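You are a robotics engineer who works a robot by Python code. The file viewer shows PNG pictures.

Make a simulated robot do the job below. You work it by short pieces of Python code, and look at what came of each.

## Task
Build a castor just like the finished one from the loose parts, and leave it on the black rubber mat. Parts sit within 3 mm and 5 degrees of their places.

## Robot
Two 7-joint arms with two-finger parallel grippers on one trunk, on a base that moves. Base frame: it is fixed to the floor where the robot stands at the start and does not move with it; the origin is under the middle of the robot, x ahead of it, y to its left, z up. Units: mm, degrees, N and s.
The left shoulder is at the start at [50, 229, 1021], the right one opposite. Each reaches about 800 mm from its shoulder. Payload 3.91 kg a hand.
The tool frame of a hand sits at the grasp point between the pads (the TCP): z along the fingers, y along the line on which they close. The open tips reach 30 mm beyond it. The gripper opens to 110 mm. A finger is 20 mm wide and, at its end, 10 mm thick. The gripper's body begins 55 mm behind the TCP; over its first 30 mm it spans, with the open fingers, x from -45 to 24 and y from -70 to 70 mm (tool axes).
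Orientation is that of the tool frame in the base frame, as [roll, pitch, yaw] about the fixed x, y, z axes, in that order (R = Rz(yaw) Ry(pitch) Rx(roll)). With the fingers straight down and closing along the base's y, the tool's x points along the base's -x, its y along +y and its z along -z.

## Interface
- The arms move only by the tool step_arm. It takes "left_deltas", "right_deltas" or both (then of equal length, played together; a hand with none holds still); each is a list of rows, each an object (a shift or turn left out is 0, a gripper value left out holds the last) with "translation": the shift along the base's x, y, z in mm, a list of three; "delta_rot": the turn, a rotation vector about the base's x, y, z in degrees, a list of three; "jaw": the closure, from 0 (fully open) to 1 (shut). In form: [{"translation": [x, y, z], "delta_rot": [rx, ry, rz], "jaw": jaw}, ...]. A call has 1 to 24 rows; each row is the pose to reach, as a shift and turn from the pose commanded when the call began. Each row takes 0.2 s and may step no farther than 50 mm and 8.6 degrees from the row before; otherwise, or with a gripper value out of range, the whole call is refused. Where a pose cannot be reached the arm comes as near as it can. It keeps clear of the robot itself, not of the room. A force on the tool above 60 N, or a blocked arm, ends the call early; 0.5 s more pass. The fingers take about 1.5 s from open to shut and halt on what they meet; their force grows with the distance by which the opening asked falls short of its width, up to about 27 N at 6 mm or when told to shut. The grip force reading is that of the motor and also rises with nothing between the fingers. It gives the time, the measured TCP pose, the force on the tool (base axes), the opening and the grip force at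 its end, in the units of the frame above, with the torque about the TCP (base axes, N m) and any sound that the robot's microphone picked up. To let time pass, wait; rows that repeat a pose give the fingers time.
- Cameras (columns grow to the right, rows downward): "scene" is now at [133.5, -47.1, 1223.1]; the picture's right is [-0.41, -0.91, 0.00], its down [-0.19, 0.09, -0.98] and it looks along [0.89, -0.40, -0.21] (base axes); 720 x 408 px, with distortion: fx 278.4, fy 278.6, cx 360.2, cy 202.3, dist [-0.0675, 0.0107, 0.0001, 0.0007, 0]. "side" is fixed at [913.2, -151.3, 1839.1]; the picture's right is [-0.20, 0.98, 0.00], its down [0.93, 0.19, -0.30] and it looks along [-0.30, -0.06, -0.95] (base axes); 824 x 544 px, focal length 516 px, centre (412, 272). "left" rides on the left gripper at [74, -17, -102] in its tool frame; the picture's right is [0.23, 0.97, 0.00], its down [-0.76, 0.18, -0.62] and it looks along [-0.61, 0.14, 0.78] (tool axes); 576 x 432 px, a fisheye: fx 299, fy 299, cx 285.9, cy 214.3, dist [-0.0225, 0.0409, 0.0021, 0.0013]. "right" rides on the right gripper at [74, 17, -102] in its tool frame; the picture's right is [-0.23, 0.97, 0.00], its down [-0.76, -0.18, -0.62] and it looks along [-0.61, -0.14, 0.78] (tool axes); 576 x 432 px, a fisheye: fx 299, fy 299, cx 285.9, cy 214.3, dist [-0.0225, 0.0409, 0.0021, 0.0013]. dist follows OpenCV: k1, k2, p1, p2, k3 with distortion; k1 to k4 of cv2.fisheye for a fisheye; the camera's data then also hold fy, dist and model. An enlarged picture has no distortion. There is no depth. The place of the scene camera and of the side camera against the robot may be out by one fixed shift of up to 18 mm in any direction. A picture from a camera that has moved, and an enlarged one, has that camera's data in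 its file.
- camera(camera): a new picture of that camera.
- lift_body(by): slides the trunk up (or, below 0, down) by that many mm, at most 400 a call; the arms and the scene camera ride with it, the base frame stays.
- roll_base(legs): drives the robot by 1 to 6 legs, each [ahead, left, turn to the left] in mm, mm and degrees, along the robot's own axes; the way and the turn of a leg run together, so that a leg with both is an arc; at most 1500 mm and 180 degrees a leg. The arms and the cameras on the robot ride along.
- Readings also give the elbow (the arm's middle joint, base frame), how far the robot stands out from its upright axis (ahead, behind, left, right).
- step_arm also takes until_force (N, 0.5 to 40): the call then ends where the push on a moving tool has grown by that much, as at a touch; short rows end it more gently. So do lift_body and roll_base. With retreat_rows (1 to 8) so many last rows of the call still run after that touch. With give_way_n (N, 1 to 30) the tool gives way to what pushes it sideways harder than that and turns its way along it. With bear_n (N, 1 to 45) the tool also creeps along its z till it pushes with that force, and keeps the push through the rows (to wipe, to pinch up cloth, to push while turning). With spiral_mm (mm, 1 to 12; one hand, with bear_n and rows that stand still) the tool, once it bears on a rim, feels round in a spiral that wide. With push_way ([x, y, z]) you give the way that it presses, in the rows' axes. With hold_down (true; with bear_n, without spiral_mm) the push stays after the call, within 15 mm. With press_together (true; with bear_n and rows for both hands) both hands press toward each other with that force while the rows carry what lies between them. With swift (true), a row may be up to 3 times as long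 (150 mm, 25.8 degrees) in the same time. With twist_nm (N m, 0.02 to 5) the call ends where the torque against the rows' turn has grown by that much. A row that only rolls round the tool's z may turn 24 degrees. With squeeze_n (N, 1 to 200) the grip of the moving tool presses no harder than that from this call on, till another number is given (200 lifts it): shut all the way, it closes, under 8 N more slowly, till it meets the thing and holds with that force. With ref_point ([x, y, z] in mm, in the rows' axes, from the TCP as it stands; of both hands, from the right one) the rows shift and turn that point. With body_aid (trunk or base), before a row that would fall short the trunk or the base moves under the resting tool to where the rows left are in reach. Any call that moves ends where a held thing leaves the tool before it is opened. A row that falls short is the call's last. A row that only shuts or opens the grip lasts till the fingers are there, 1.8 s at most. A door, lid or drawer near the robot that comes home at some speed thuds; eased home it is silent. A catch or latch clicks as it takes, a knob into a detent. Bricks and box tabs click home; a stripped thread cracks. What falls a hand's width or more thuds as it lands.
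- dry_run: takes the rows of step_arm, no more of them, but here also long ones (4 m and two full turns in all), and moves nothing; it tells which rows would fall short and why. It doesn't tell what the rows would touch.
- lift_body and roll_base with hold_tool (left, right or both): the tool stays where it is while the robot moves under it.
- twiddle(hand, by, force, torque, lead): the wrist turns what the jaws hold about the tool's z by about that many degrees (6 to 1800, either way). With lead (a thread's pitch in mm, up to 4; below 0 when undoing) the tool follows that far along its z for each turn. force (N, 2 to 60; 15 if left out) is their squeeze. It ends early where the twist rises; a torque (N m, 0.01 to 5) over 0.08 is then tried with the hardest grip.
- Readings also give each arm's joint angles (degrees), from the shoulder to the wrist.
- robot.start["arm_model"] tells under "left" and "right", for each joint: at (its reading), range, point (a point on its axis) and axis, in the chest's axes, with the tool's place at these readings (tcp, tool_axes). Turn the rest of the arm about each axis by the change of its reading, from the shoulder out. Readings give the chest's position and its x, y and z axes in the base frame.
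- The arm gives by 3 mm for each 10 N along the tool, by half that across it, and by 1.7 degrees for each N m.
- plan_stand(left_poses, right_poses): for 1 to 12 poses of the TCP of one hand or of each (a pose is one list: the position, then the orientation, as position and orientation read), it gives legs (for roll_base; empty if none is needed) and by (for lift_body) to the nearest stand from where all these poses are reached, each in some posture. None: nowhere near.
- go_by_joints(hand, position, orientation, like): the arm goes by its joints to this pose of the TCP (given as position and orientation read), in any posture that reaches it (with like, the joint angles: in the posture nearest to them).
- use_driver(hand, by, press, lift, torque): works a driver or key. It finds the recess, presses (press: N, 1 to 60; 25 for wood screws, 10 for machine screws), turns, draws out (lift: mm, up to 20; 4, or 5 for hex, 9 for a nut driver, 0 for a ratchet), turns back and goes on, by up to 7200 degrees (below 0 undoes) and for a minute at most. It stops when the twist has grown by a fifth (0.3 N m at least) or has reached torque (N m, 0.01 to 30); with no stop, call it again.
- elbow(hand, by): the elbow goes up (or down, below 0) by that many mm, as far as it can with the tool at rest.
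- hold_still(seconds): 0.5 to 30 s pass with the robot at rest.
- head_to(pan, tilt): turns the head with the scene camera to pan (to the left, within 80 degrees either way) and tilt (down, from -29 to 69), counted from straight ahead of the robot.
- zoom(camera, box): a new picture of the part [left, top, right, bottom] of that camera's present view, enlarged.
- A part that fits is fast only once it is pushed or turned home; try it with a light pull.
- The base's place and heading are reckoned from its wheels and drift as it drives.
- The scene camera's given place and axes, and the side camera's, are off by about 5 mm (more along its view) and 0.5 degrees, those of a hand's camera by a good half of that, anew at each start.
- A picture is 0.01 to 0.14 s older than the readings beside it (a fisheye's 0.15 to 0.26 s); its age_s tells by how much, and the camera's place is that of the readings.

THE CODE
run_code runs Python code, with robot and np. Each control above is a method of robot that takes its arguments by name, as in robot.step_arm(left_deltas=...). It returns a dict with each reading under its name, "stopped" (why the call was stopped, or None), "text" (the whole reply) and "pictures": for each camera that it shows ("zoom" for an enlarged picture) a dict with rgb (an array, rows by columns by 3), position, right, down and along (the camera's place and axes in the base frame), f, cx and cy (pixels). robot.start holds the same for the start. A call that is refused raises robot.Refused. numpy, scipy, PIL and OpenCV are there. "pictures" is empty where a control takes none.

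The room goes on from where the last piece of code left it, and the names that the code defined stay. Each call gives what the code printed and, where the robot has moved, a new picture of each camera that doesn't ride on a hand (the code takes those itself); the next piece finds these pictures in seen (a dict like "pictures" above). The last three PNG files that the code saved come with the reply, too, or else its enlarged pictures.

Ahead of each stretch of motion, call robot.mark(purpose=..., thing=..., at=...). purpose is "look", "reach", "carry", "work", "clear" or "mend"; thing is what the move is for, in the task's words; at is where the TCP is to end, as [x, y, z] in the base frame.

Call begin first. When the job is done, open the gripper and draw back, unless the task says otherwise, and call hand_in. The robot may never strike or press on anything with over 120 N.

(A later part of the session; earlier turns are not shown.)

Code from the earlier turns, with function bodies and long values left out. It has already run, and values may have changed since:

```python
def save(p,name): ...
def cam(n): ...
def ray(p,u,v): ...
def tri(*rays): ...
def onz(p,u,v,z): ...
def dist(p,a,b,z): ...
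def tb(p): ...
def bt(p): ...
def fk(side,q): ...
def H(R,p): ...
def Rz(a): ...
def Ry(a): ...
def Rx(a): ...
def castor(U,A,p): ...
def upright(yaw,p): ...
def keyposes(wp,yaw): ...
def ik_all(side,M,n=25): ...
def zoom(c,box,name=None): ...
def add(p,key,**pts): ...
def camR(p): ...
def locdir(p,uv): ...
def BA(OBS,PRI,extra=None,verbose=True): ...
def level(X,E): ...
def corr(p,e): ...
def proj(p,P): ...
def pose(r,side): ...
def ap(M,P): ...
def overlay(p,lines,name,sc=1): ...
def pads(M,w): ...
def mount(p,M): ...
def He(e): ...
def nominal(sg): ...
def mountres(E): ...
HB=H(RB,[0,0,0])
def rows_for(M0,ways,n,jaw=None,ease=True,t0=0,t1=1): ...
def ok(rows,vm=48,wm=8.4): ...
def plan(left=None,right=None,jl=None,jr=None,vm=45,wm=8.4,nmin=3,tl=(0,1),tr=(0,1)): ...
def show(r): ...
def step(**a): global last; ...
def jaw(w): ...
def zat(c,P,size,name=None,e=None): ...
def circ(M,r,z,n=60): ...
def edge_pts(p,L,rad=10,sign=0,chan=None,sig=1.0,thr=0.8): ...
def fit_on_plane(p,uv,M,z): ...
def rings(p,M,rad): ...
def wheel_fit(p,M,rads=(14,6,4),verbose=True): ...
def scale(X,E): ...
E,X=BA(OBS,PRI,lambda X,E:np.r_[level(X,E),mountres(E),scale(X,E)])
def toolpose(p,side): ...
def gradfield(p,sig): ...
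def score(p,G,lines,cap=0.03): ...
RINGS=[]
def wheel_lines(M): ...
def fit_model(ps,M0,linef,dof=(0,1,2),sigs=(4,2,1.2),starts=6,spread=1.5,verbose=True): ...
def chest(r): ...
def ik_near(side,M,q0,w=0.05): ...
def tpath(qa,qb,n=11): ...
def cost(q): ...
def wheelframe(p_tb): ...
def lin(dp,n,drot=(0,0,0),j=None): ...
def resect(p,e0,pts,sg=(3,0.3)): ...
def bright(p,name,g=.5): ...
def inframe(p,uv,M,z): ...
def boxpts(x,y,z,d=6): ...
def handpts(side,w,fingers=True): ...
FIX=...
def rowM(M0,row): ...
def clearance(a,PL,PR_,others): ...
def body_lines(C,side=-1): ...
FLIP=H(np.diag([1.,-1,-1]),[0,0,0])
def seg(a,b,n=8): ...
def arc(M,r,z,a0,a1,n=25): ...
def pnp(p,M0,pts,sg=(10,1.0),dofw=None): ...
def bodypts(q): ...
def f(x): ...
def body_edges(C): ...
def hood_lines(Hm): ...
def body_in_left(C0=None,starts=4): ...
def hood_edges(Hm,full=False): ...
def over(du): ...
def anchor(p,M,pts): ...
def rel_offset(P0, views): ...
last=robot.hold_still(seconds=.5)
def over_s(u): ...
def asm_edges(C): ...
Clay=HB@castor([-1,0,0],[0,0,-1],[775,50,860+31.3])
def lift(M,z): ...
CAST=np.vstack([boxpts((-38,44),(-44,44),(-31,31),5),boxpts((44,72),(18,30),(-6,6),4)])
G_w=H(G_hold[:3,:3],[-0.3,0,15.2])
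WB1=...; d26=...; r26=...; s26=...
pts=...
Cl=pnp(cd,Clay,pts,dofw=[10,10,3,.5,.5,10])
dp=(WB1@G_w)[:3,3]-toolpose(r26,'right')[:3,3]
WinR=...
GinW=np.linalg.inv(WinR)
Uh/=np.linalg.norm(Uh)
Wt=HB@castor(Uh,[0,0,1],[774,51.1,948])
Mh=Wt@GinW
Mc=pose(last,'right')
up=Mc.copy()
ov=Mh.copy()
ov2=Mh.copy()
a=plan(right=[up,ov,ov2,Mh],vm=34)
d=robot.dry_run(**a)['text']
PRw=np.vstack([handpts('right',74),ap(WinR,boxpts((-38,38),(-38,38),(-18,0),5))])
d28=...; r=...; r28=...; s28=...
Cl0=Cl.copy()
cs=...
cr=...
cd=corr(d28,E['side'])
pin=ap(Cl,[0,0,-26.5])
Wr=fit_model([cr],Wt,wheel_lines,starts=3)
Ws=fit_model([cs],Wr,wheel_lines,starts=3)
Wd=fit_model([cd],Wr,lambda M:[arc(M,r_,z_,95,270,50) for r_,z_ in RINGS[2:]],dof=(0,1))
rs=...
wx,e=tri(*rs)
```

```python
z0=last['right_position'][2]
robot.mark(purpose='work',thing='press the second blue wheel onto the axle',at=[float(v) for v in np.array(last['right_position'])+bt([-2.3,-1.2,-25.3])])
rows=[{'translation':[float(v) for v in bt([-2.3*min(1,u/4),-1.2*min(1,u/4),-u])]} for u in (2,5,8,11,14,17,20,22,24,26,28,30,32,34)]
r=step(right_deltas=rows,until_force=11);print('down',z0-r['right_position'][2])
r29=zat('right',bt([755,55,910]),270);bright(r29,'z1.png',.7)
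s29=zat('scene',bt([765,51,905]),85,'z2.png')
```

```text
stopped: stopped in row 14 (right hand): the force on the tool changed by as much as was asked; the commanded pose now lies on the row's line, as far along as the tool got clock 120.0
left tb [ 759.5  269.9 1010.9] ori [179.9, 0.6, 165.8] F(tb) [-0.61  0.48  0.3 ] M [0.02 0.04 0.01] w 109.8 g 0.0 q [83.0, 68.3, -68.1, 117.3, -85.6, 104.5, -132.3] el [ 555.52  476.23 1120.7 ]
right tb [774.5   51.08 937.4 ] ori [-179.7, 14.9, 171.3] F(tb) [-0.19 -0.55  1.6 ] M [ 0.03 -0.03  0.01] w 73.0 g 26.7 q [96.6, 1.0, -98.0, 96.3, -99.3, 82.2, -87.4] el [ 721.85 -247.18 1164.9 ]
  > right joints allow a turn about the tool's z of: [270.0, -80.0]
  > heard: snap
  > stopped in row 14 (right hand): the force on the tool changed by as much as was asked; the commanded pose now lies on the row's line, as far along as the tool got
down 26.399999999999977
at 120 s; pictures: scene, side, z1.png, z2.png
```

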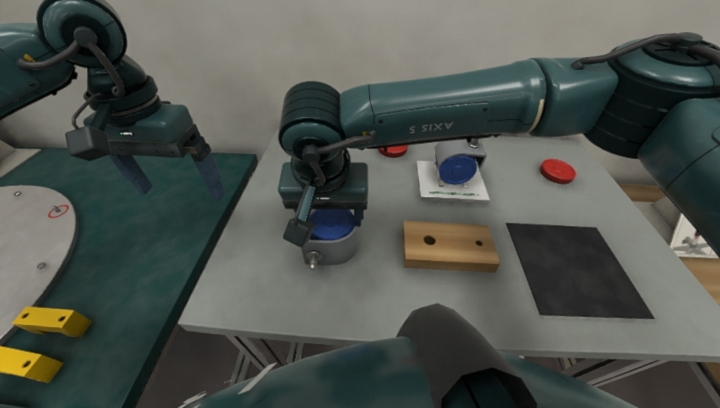

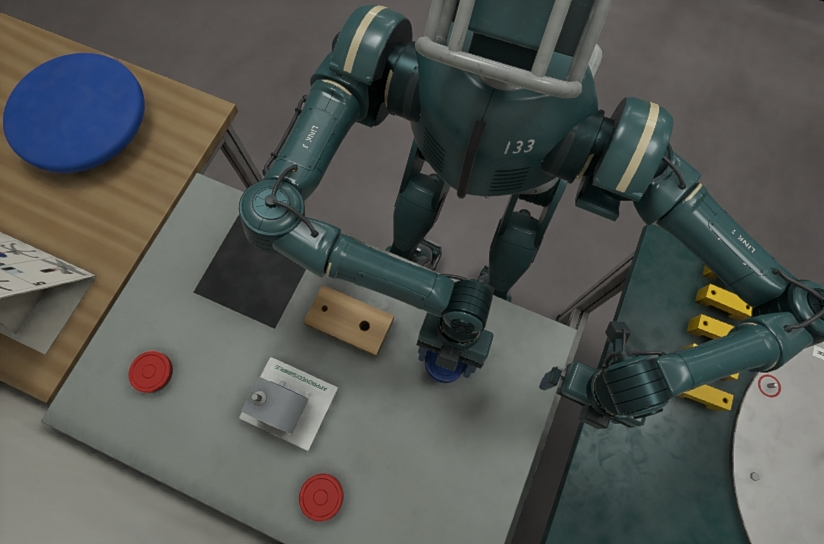

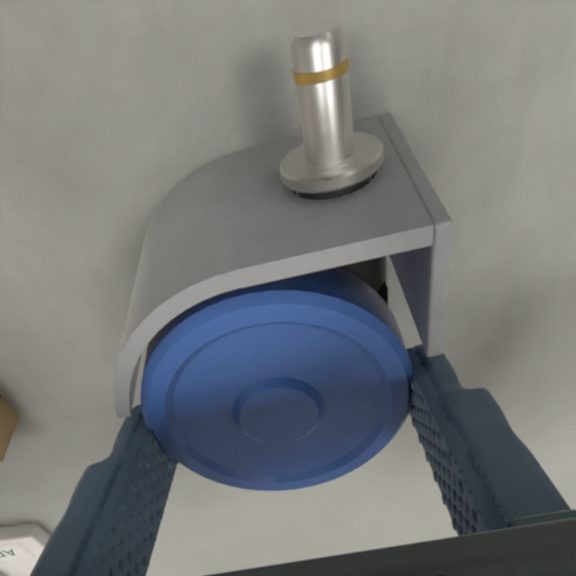

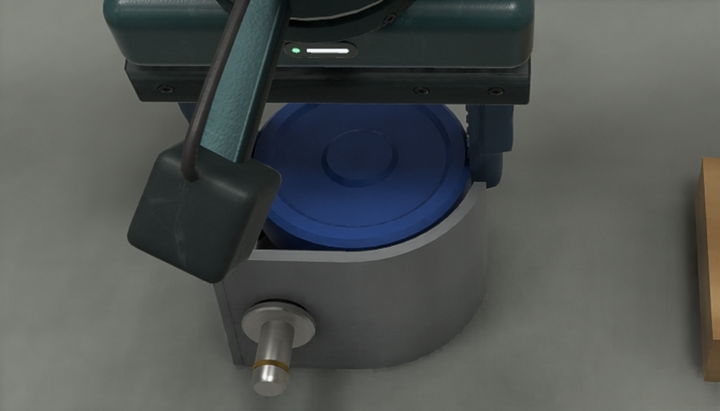

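```python
cD=corr(seen['side'],E['side']);MAT=np.array([onz(cD,*uv,862) for uv in [(240,215),(317,247),(275,327),(194,291)]]);print(np.array([tb(p) for p in MAT]),tb(MAT.mean(0)))
matc=tb(MAT.mean(0))
robot.mark(purpose='carry',thing='finished castor to the black rubber mat',at=[float(v) for v in bt([matc[0]+12,matc[1],940])])
M_on=pose(last,'right')
r=step(right_deltas=[{'translation':[0,0,z]} for z in (2,6,11,14,15)])
r30=zat('right',bt([755,55,925]),270);bright(r30,'z1.png',.7)
Wc=fit_model([corr(r30,E['right'])],toolpose(r30,'right')@WinR,wheel_lines,dof=(0,1,2,3,4),starts=3)
WinR2=np.linalg.inv(toolpose(r30,'right'))@Wc;print(np.linalg.inv(WinR2),tb(Wc[:3,2]))
s30=zat('scene',bt([765,51,905]),100,'z2.png')
```

```text
[[ 661.57 -444.31  862.  ]
 [ 661.48 -269.63  862.  ]
 [ 838.31 -270.52  862.  ]
 [ 837.79 -447.99  862.  ]] [ 749.79 -358.11  862.  ]
stopped: None clock 121.3
left tb [ 759.71  269.85 1010.9 ] ori [179.9, 0.6, 165.7] F(tb) [-0.89 -0.6  -0.5 ] M [ 0.01 -0.01  0.  ] w 109.8 g 0.1 q [83.0, 68.3, -68.1, 117.3, -85.6, 104.4, -132.3] el [ 555.52  476.23 1120.7 ]
right tb [774.96  50.36 952.  ] ori [-179.6, 14.8, 171.2] F(tb) [-1.04  0.08 -1.7 ] M [-0.04 -0.04  0.01] w 73.0 g 26.5 q [98.0, 1.2, -96.6, 96.2, -97.7, 83.5, -88.0] el [ 719.24 -251.22 1170.9 ]
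  > right joints allow a turn about the tool's z of: [270.0, -80.0]
    [(np.float64(-340.8), array([ 0.02,  0.03, -0.04,  0.06, -0.05])), (np.float64(-340.8), array([ 0.01,  0.03, -0.05,  0.06, -0.05])), (np.float64(-340.8), array([ 0.01,  0.03, -0.05,  0.05, -0.06]))]
[[ 0.97  0.   -0.26 -1.31]
 [ 0.   -1.    0.   -0.41]
 [-0.26 -0.   -0.97 15.03]
 [ 0.    0.    0.    1.  ]] [-0.    0.01  1.  ]
at 121 s; pictures: scene, side, z1.png, z2.png
```

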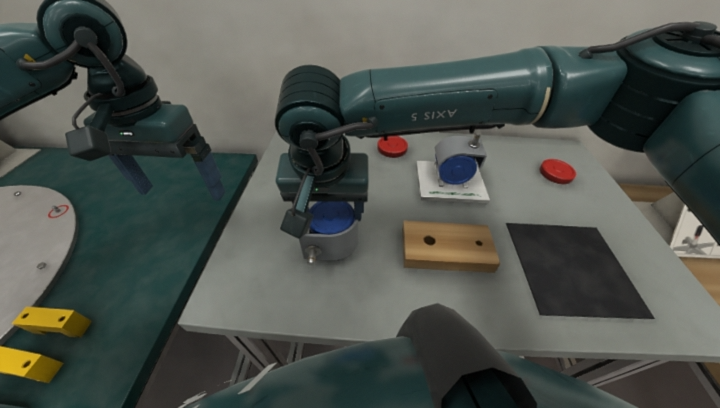

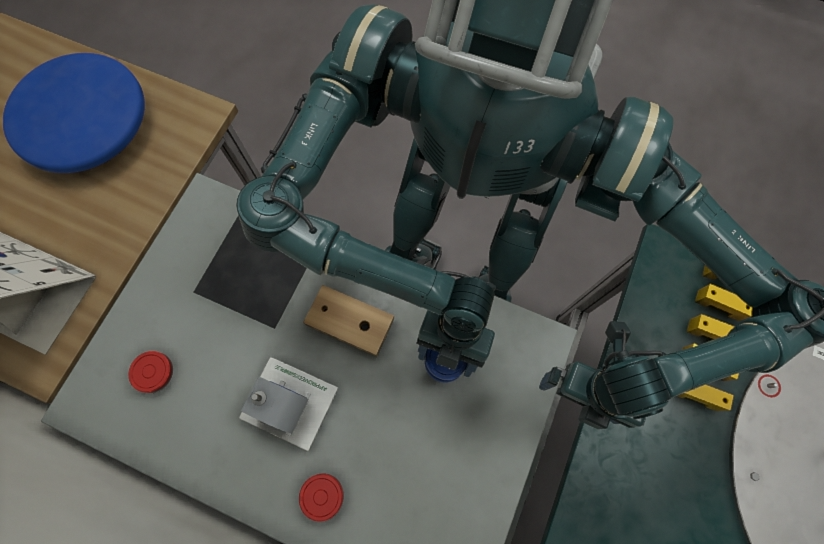

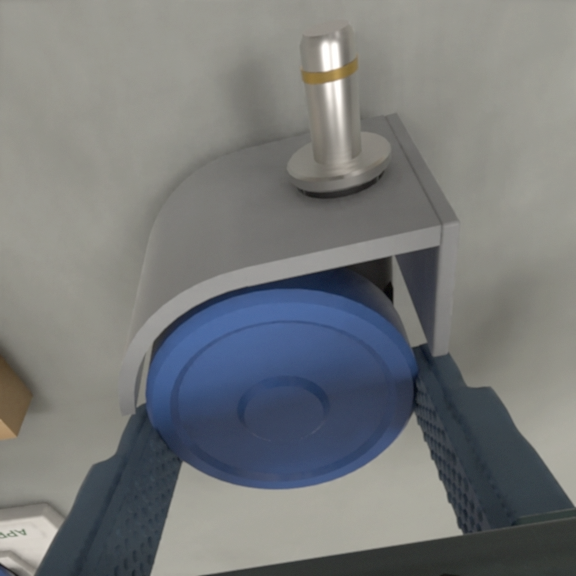

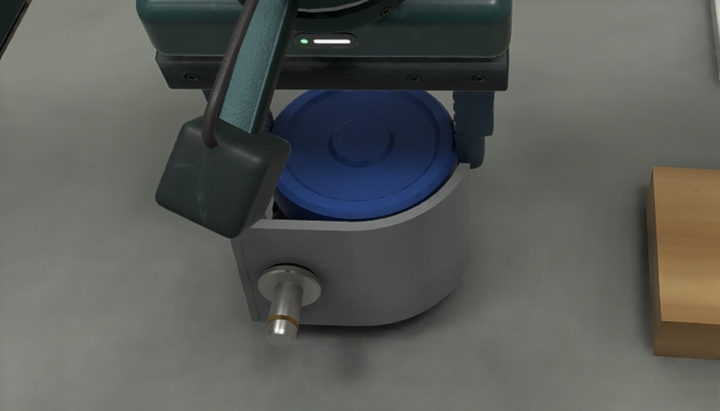

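```python
def at(n,t,dz):
    M=M_on.copy();M[:3,3]=bt([n,t,M_on[2,3]+dz]);M[:3,:3]=pose(last,'right')[:3,:3];return M
a=plan(right=[at(773,-5,50),at(764,-295,50),at(762,-358,10)],vm=34)
d=robot.dry_run(**a)['text'];print(len(a['right_deltas']),d)
clearance(a,handpts('left',110),np.vstack([handpts('right',74),ap(np.linalg.inv(M_on)@Cl,CAST)]),FIX)
if d.startswith('every'):
    r=step(**a)
    if not r['stopped']:
        r=step(right_deltas=[{'translation':[0,0,-z]} for z in (3,6,8,10,12,14,16)],until_force=4)
    s31=zat('scene',bt([755,-358,895]),130,'z2.png')
```

```text
22 every row is in reach
hand-hand, L-things, R-things, L-table, R-table
[[ 67  74  83  94 108 125 147 172 201 232 265 298 329 357 382 404 421 435
  446 455 463 469]
 [290 290 290 290 290 290 290 290 290 290 290 290 290 290 290 290 290 290
  290 290 290 290]
 [ 67  60  51  43  34  24  23  23  23  17   2   1   1   1  19  36  49  59
   69  78  85  92]
 [121 121 121 121 121 121 121 121 121 121 121 121 121 121 121 121 121 121
  121 121 121 121]
 [ 18  24  32  40  47  48  48  48  48  48  48  48  48  48  48  48  44  36
   27  20  13   8]]
stopped: None clock 126.1
left tb [ 759.73  269.75 1010.8 ] ori [179.9, 0.6, 165.7] F(tb) [-0.14  0.17 -0.2 ] M [ 0.01 -0.02  0.  ] w 109.8 g 0.2 q [83.0, 68.3, -68.1, 117.4, -85.7, 104.4, -132.3] el [ 553.85  478.73 1121.3 ]
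right tb [ 761.93 -357.32  946.  ] ori [-179.6, 14.8, 171.2] F(tb) [ 0.95 -0.61 -2.2 ] M [-0.06 -0.03  0.01] w 73.0 g 26.8 q [98.3, 79.4, -98.9, 126.1, -99.8, 77.9, -136.0] el [ 489.25 -560.91 1137.4 ]
  > right joints allow a turn about the tool's z of: [300.0, -30.0]
stopped: stopped in row 4 (right hand): the force on the tool changed by as much as was asked; the commanded pose now lies on the row's line, as far along as the tool got clock 127.5
left tb [ 759.6   269.92 1010.8 ] ori [179.9, 0.6, 165.7] F(tb) [-0.54 -0.32  0.9 ] M [0. 0. 0.] w 109.8 g 0.0 q [83.0, 68.3, -68.1, 117.4, -85.7, 104.4, -132.3] el [ 553.85  478.73 1121.3 ]
right tb [ 761.34 -358.88  940.2 ] ori [-179.6, 15.0, 171.3] F(tb) [-0.33 -0.38  0.4 ] M [-0.02 -0.02 -0.01] w 73.0 g 27.1 q [97.3, 79.2, -99.2, 125.8, -100.7, 76.9, -135.9] el [ 487.66 -562.58 1137.3 ]
  > right joints allow a turn about the tool's z of: [300.0, -30.0]
  > stopped in row 4 (right hand): the force on the tool changed by as much as was asked; the commanded pose now lies on the row's line, as far along as the tool got
at 127 s; pictures: scene, side, z2.png
```

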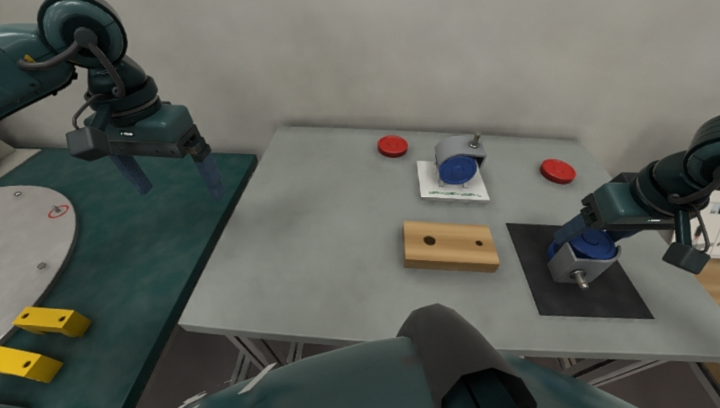

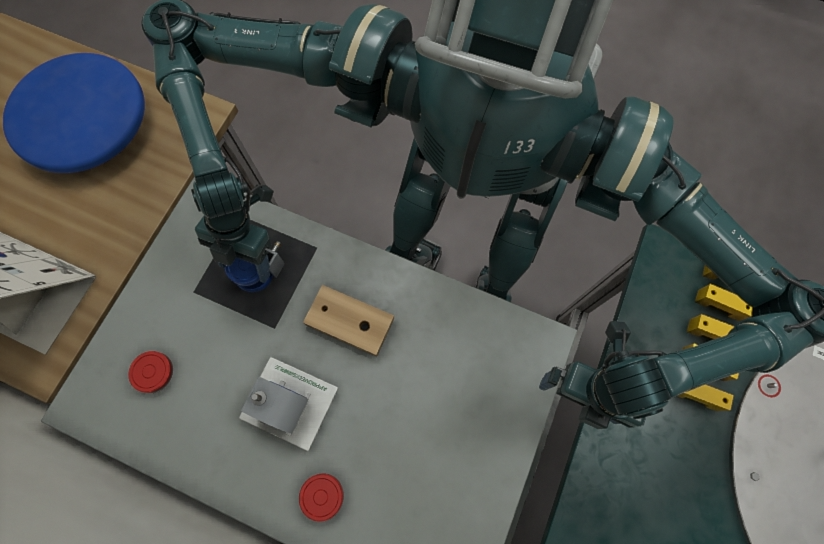

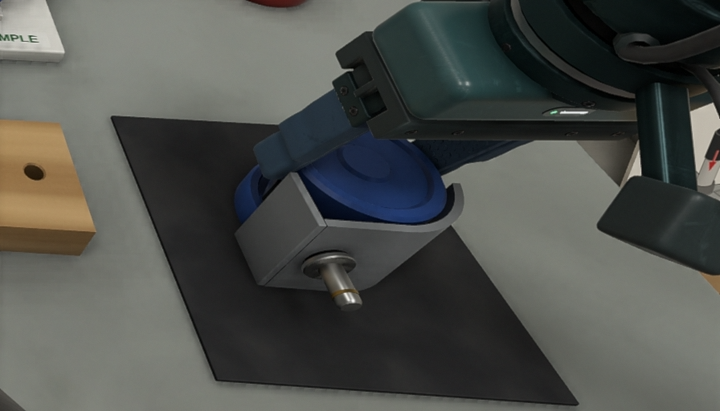

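```python
rows=[{'jaw':jaw(92)}]+[{'translation':[float(x) for x in bt(p)],'jaw':0.0} for p in [(1,0,6),(3,0,22),(6,-6,48),(10,-22,78),(14,-44,104),(16,-62,120),(17,-70,126)]]
d=robot.dry_run(right_deltas=rows)['text'];print(d)
robot.mark(purpose='clear',thing='finished castor',at=[float(v) for v in np.array(last['right_position'])+bt([17,-70,126])])
r=step(right_deltas=rows)
s32=zat('scene',bt([750,-358,895]),110,'z1.png')
d32=zat('side',bt([752,-358,890]),100,'z2.png')
s33=zoom('scene',[425,128,495,198],'z3.png')
```

```text
every row is in reach
stopped: None clock 129.7
left tb [ 759.6   269.92 1010.8 ] ori [179.9, 0.6, 165.8] F(tb) [0.06 0.22 0.3 ] M [-0.03  0.03 -0.02] w 109.8 g 0.1 q [83.0, 68.3, -68.1, 117.4, -85.7, 104.4, -132.3] el [ 553.85  478.73 1121.3 ]
right tb [ 779.24 -428.07 1068.1 ] ori [-179.8, 14.8, 171.4] F(tb) [-0.13 -0.34 -0.4 ] M [-0.01 -0.    0.06] w 110.0 g 0.0 q [107.7, 80.9, -86.5, 111.5, -86.5, 95.2, -153.0] el [ 476.91 -562.53 1149.5 ]
  > right joints allow a turn about the tool's z of: [320.0, -10.0]
at 130 s; pictures: scene, side, z1.png, z2.png, z3.png
```

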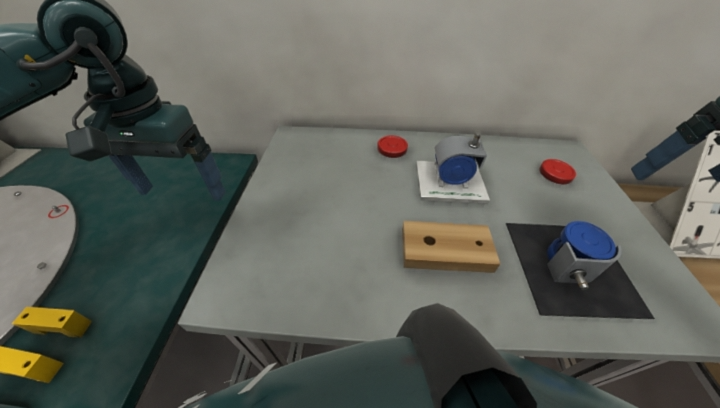

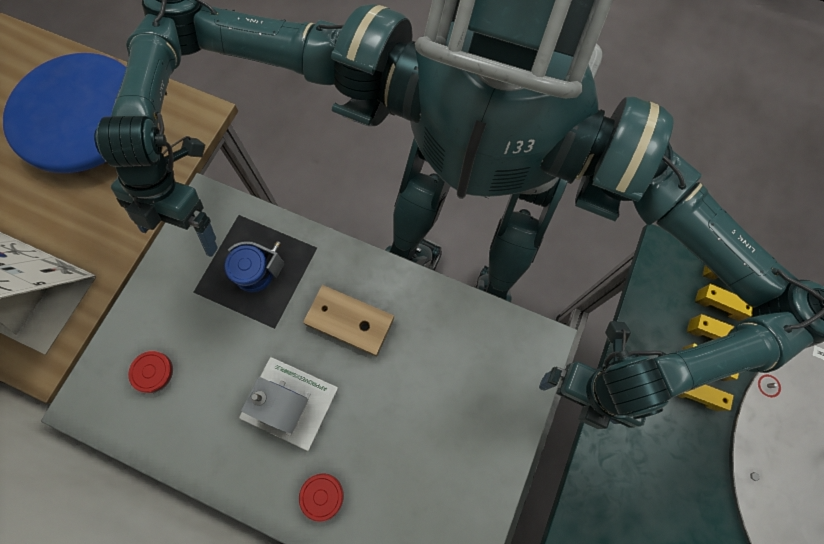

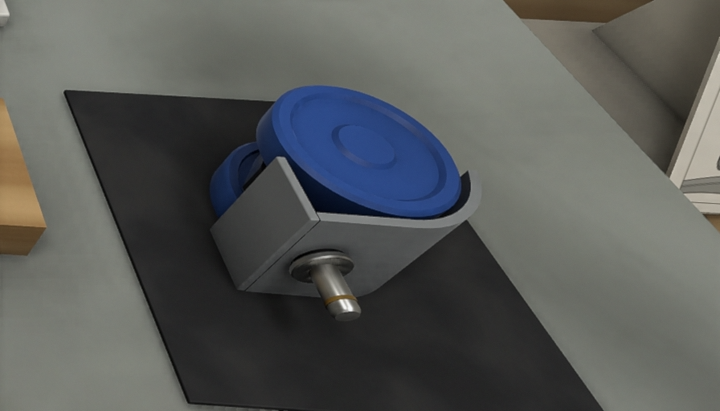

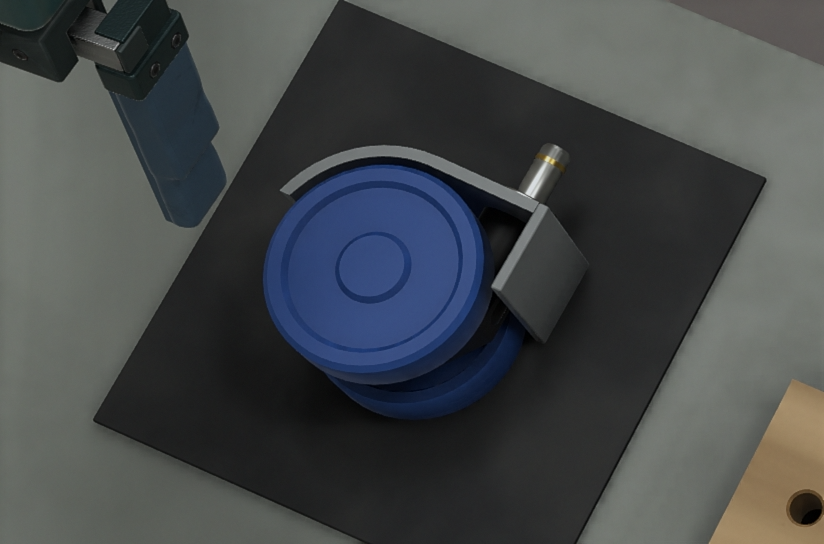

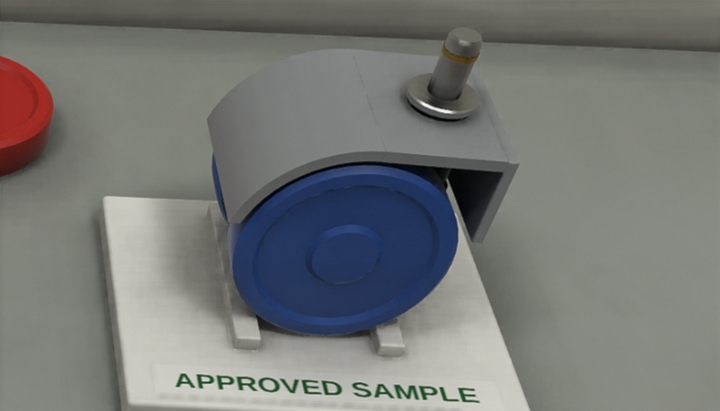

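```python
cs=corr(s32,E['scene']);cd=corr(d32,E['side'])
C0=Cl0.copy();C0[:3,3]=bt([760,-358,893])
Cf=pnp(cd,C0,[([43.5,43.8,-31],(546,204)),([10.5,43.8,-31],(499,291)),([10.9,-42.1,-31],(279,190)),([43.5,43.8,31],(589,265)),([10.5,43.8,31],(544,344)),
  ([43.5,43.8,-31],(311,221),cs),([10.5,43.8,-31],(276,157),cs),([43.5,43.8,31],(238,291),cs),([10.5,43.8,31],(209,230),cs)],dofw=[10,10,10,3,3,10])
Ci=np.linalg.inv(Cf)
print('wheel hub',ap(Ci,tri(ray(cd,372,265),ray(cs,367,143))[0]),'(place: 0,0,-31)')
Wf=fit_model([cd],Cf@H(np.eye(3),[0,0,-31])@FLIP,wheel_lines,dof=(0,1,3,4),starts=3);print('wheel tilt',np.degrees(np.arccos(abs(Wf[:3,2]@Cf[:3,2]))))
st=tri(ray(cd,558,151),ray(cs,348,316))[0];print('stem tip',ap(Ci,st),'(place: 71.5,24,0)')
print('stem tip to hood corner: built',np.linalg.norm(st-ap(Cf,[43.5,43.8,-31])),'sample',np.linalg.norm(X['sstem']-X['shf1']))
print('stem tip to hub: built',np.linalg.norm(st-Wf[:3,3]),'sample',np.linalg.norm(X['sstem']-X['swc']))
```

```text
pnp [-0.46 -0.53  2.39  0.03 -0.49  4.18] res [0.93 0.53 0.81 0.51 0.23 0.57 0.54 0.39 0.23]
wheel hub [  0.07   0.52 -33.01] (place: 0,0,-31)
    [(np.float64(-417.6), array([ 0.12,  0.37, -0.02, -0.41])), (np.float64(-417.6), array([ 0.12,  0.37, -0.02, -0.4 ])), (np.float64(-417.6), array([ 0.12,  0.37, -0.01, -0.4 ]))]
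wheel tilt 0.4105855393286388
stem tip [70.74 24.91 -0.49] (place: 71.5,24,0)
stem tip to hood corner: built 45.05189731158162 sample 45.41685896734617
stem tip to hub: built 80.97320437507253 sample 80.38017184770199
at 130 s; pictures: none, as the robot has not moved
```

Request:
hand_in()

```text
Handed in.
```

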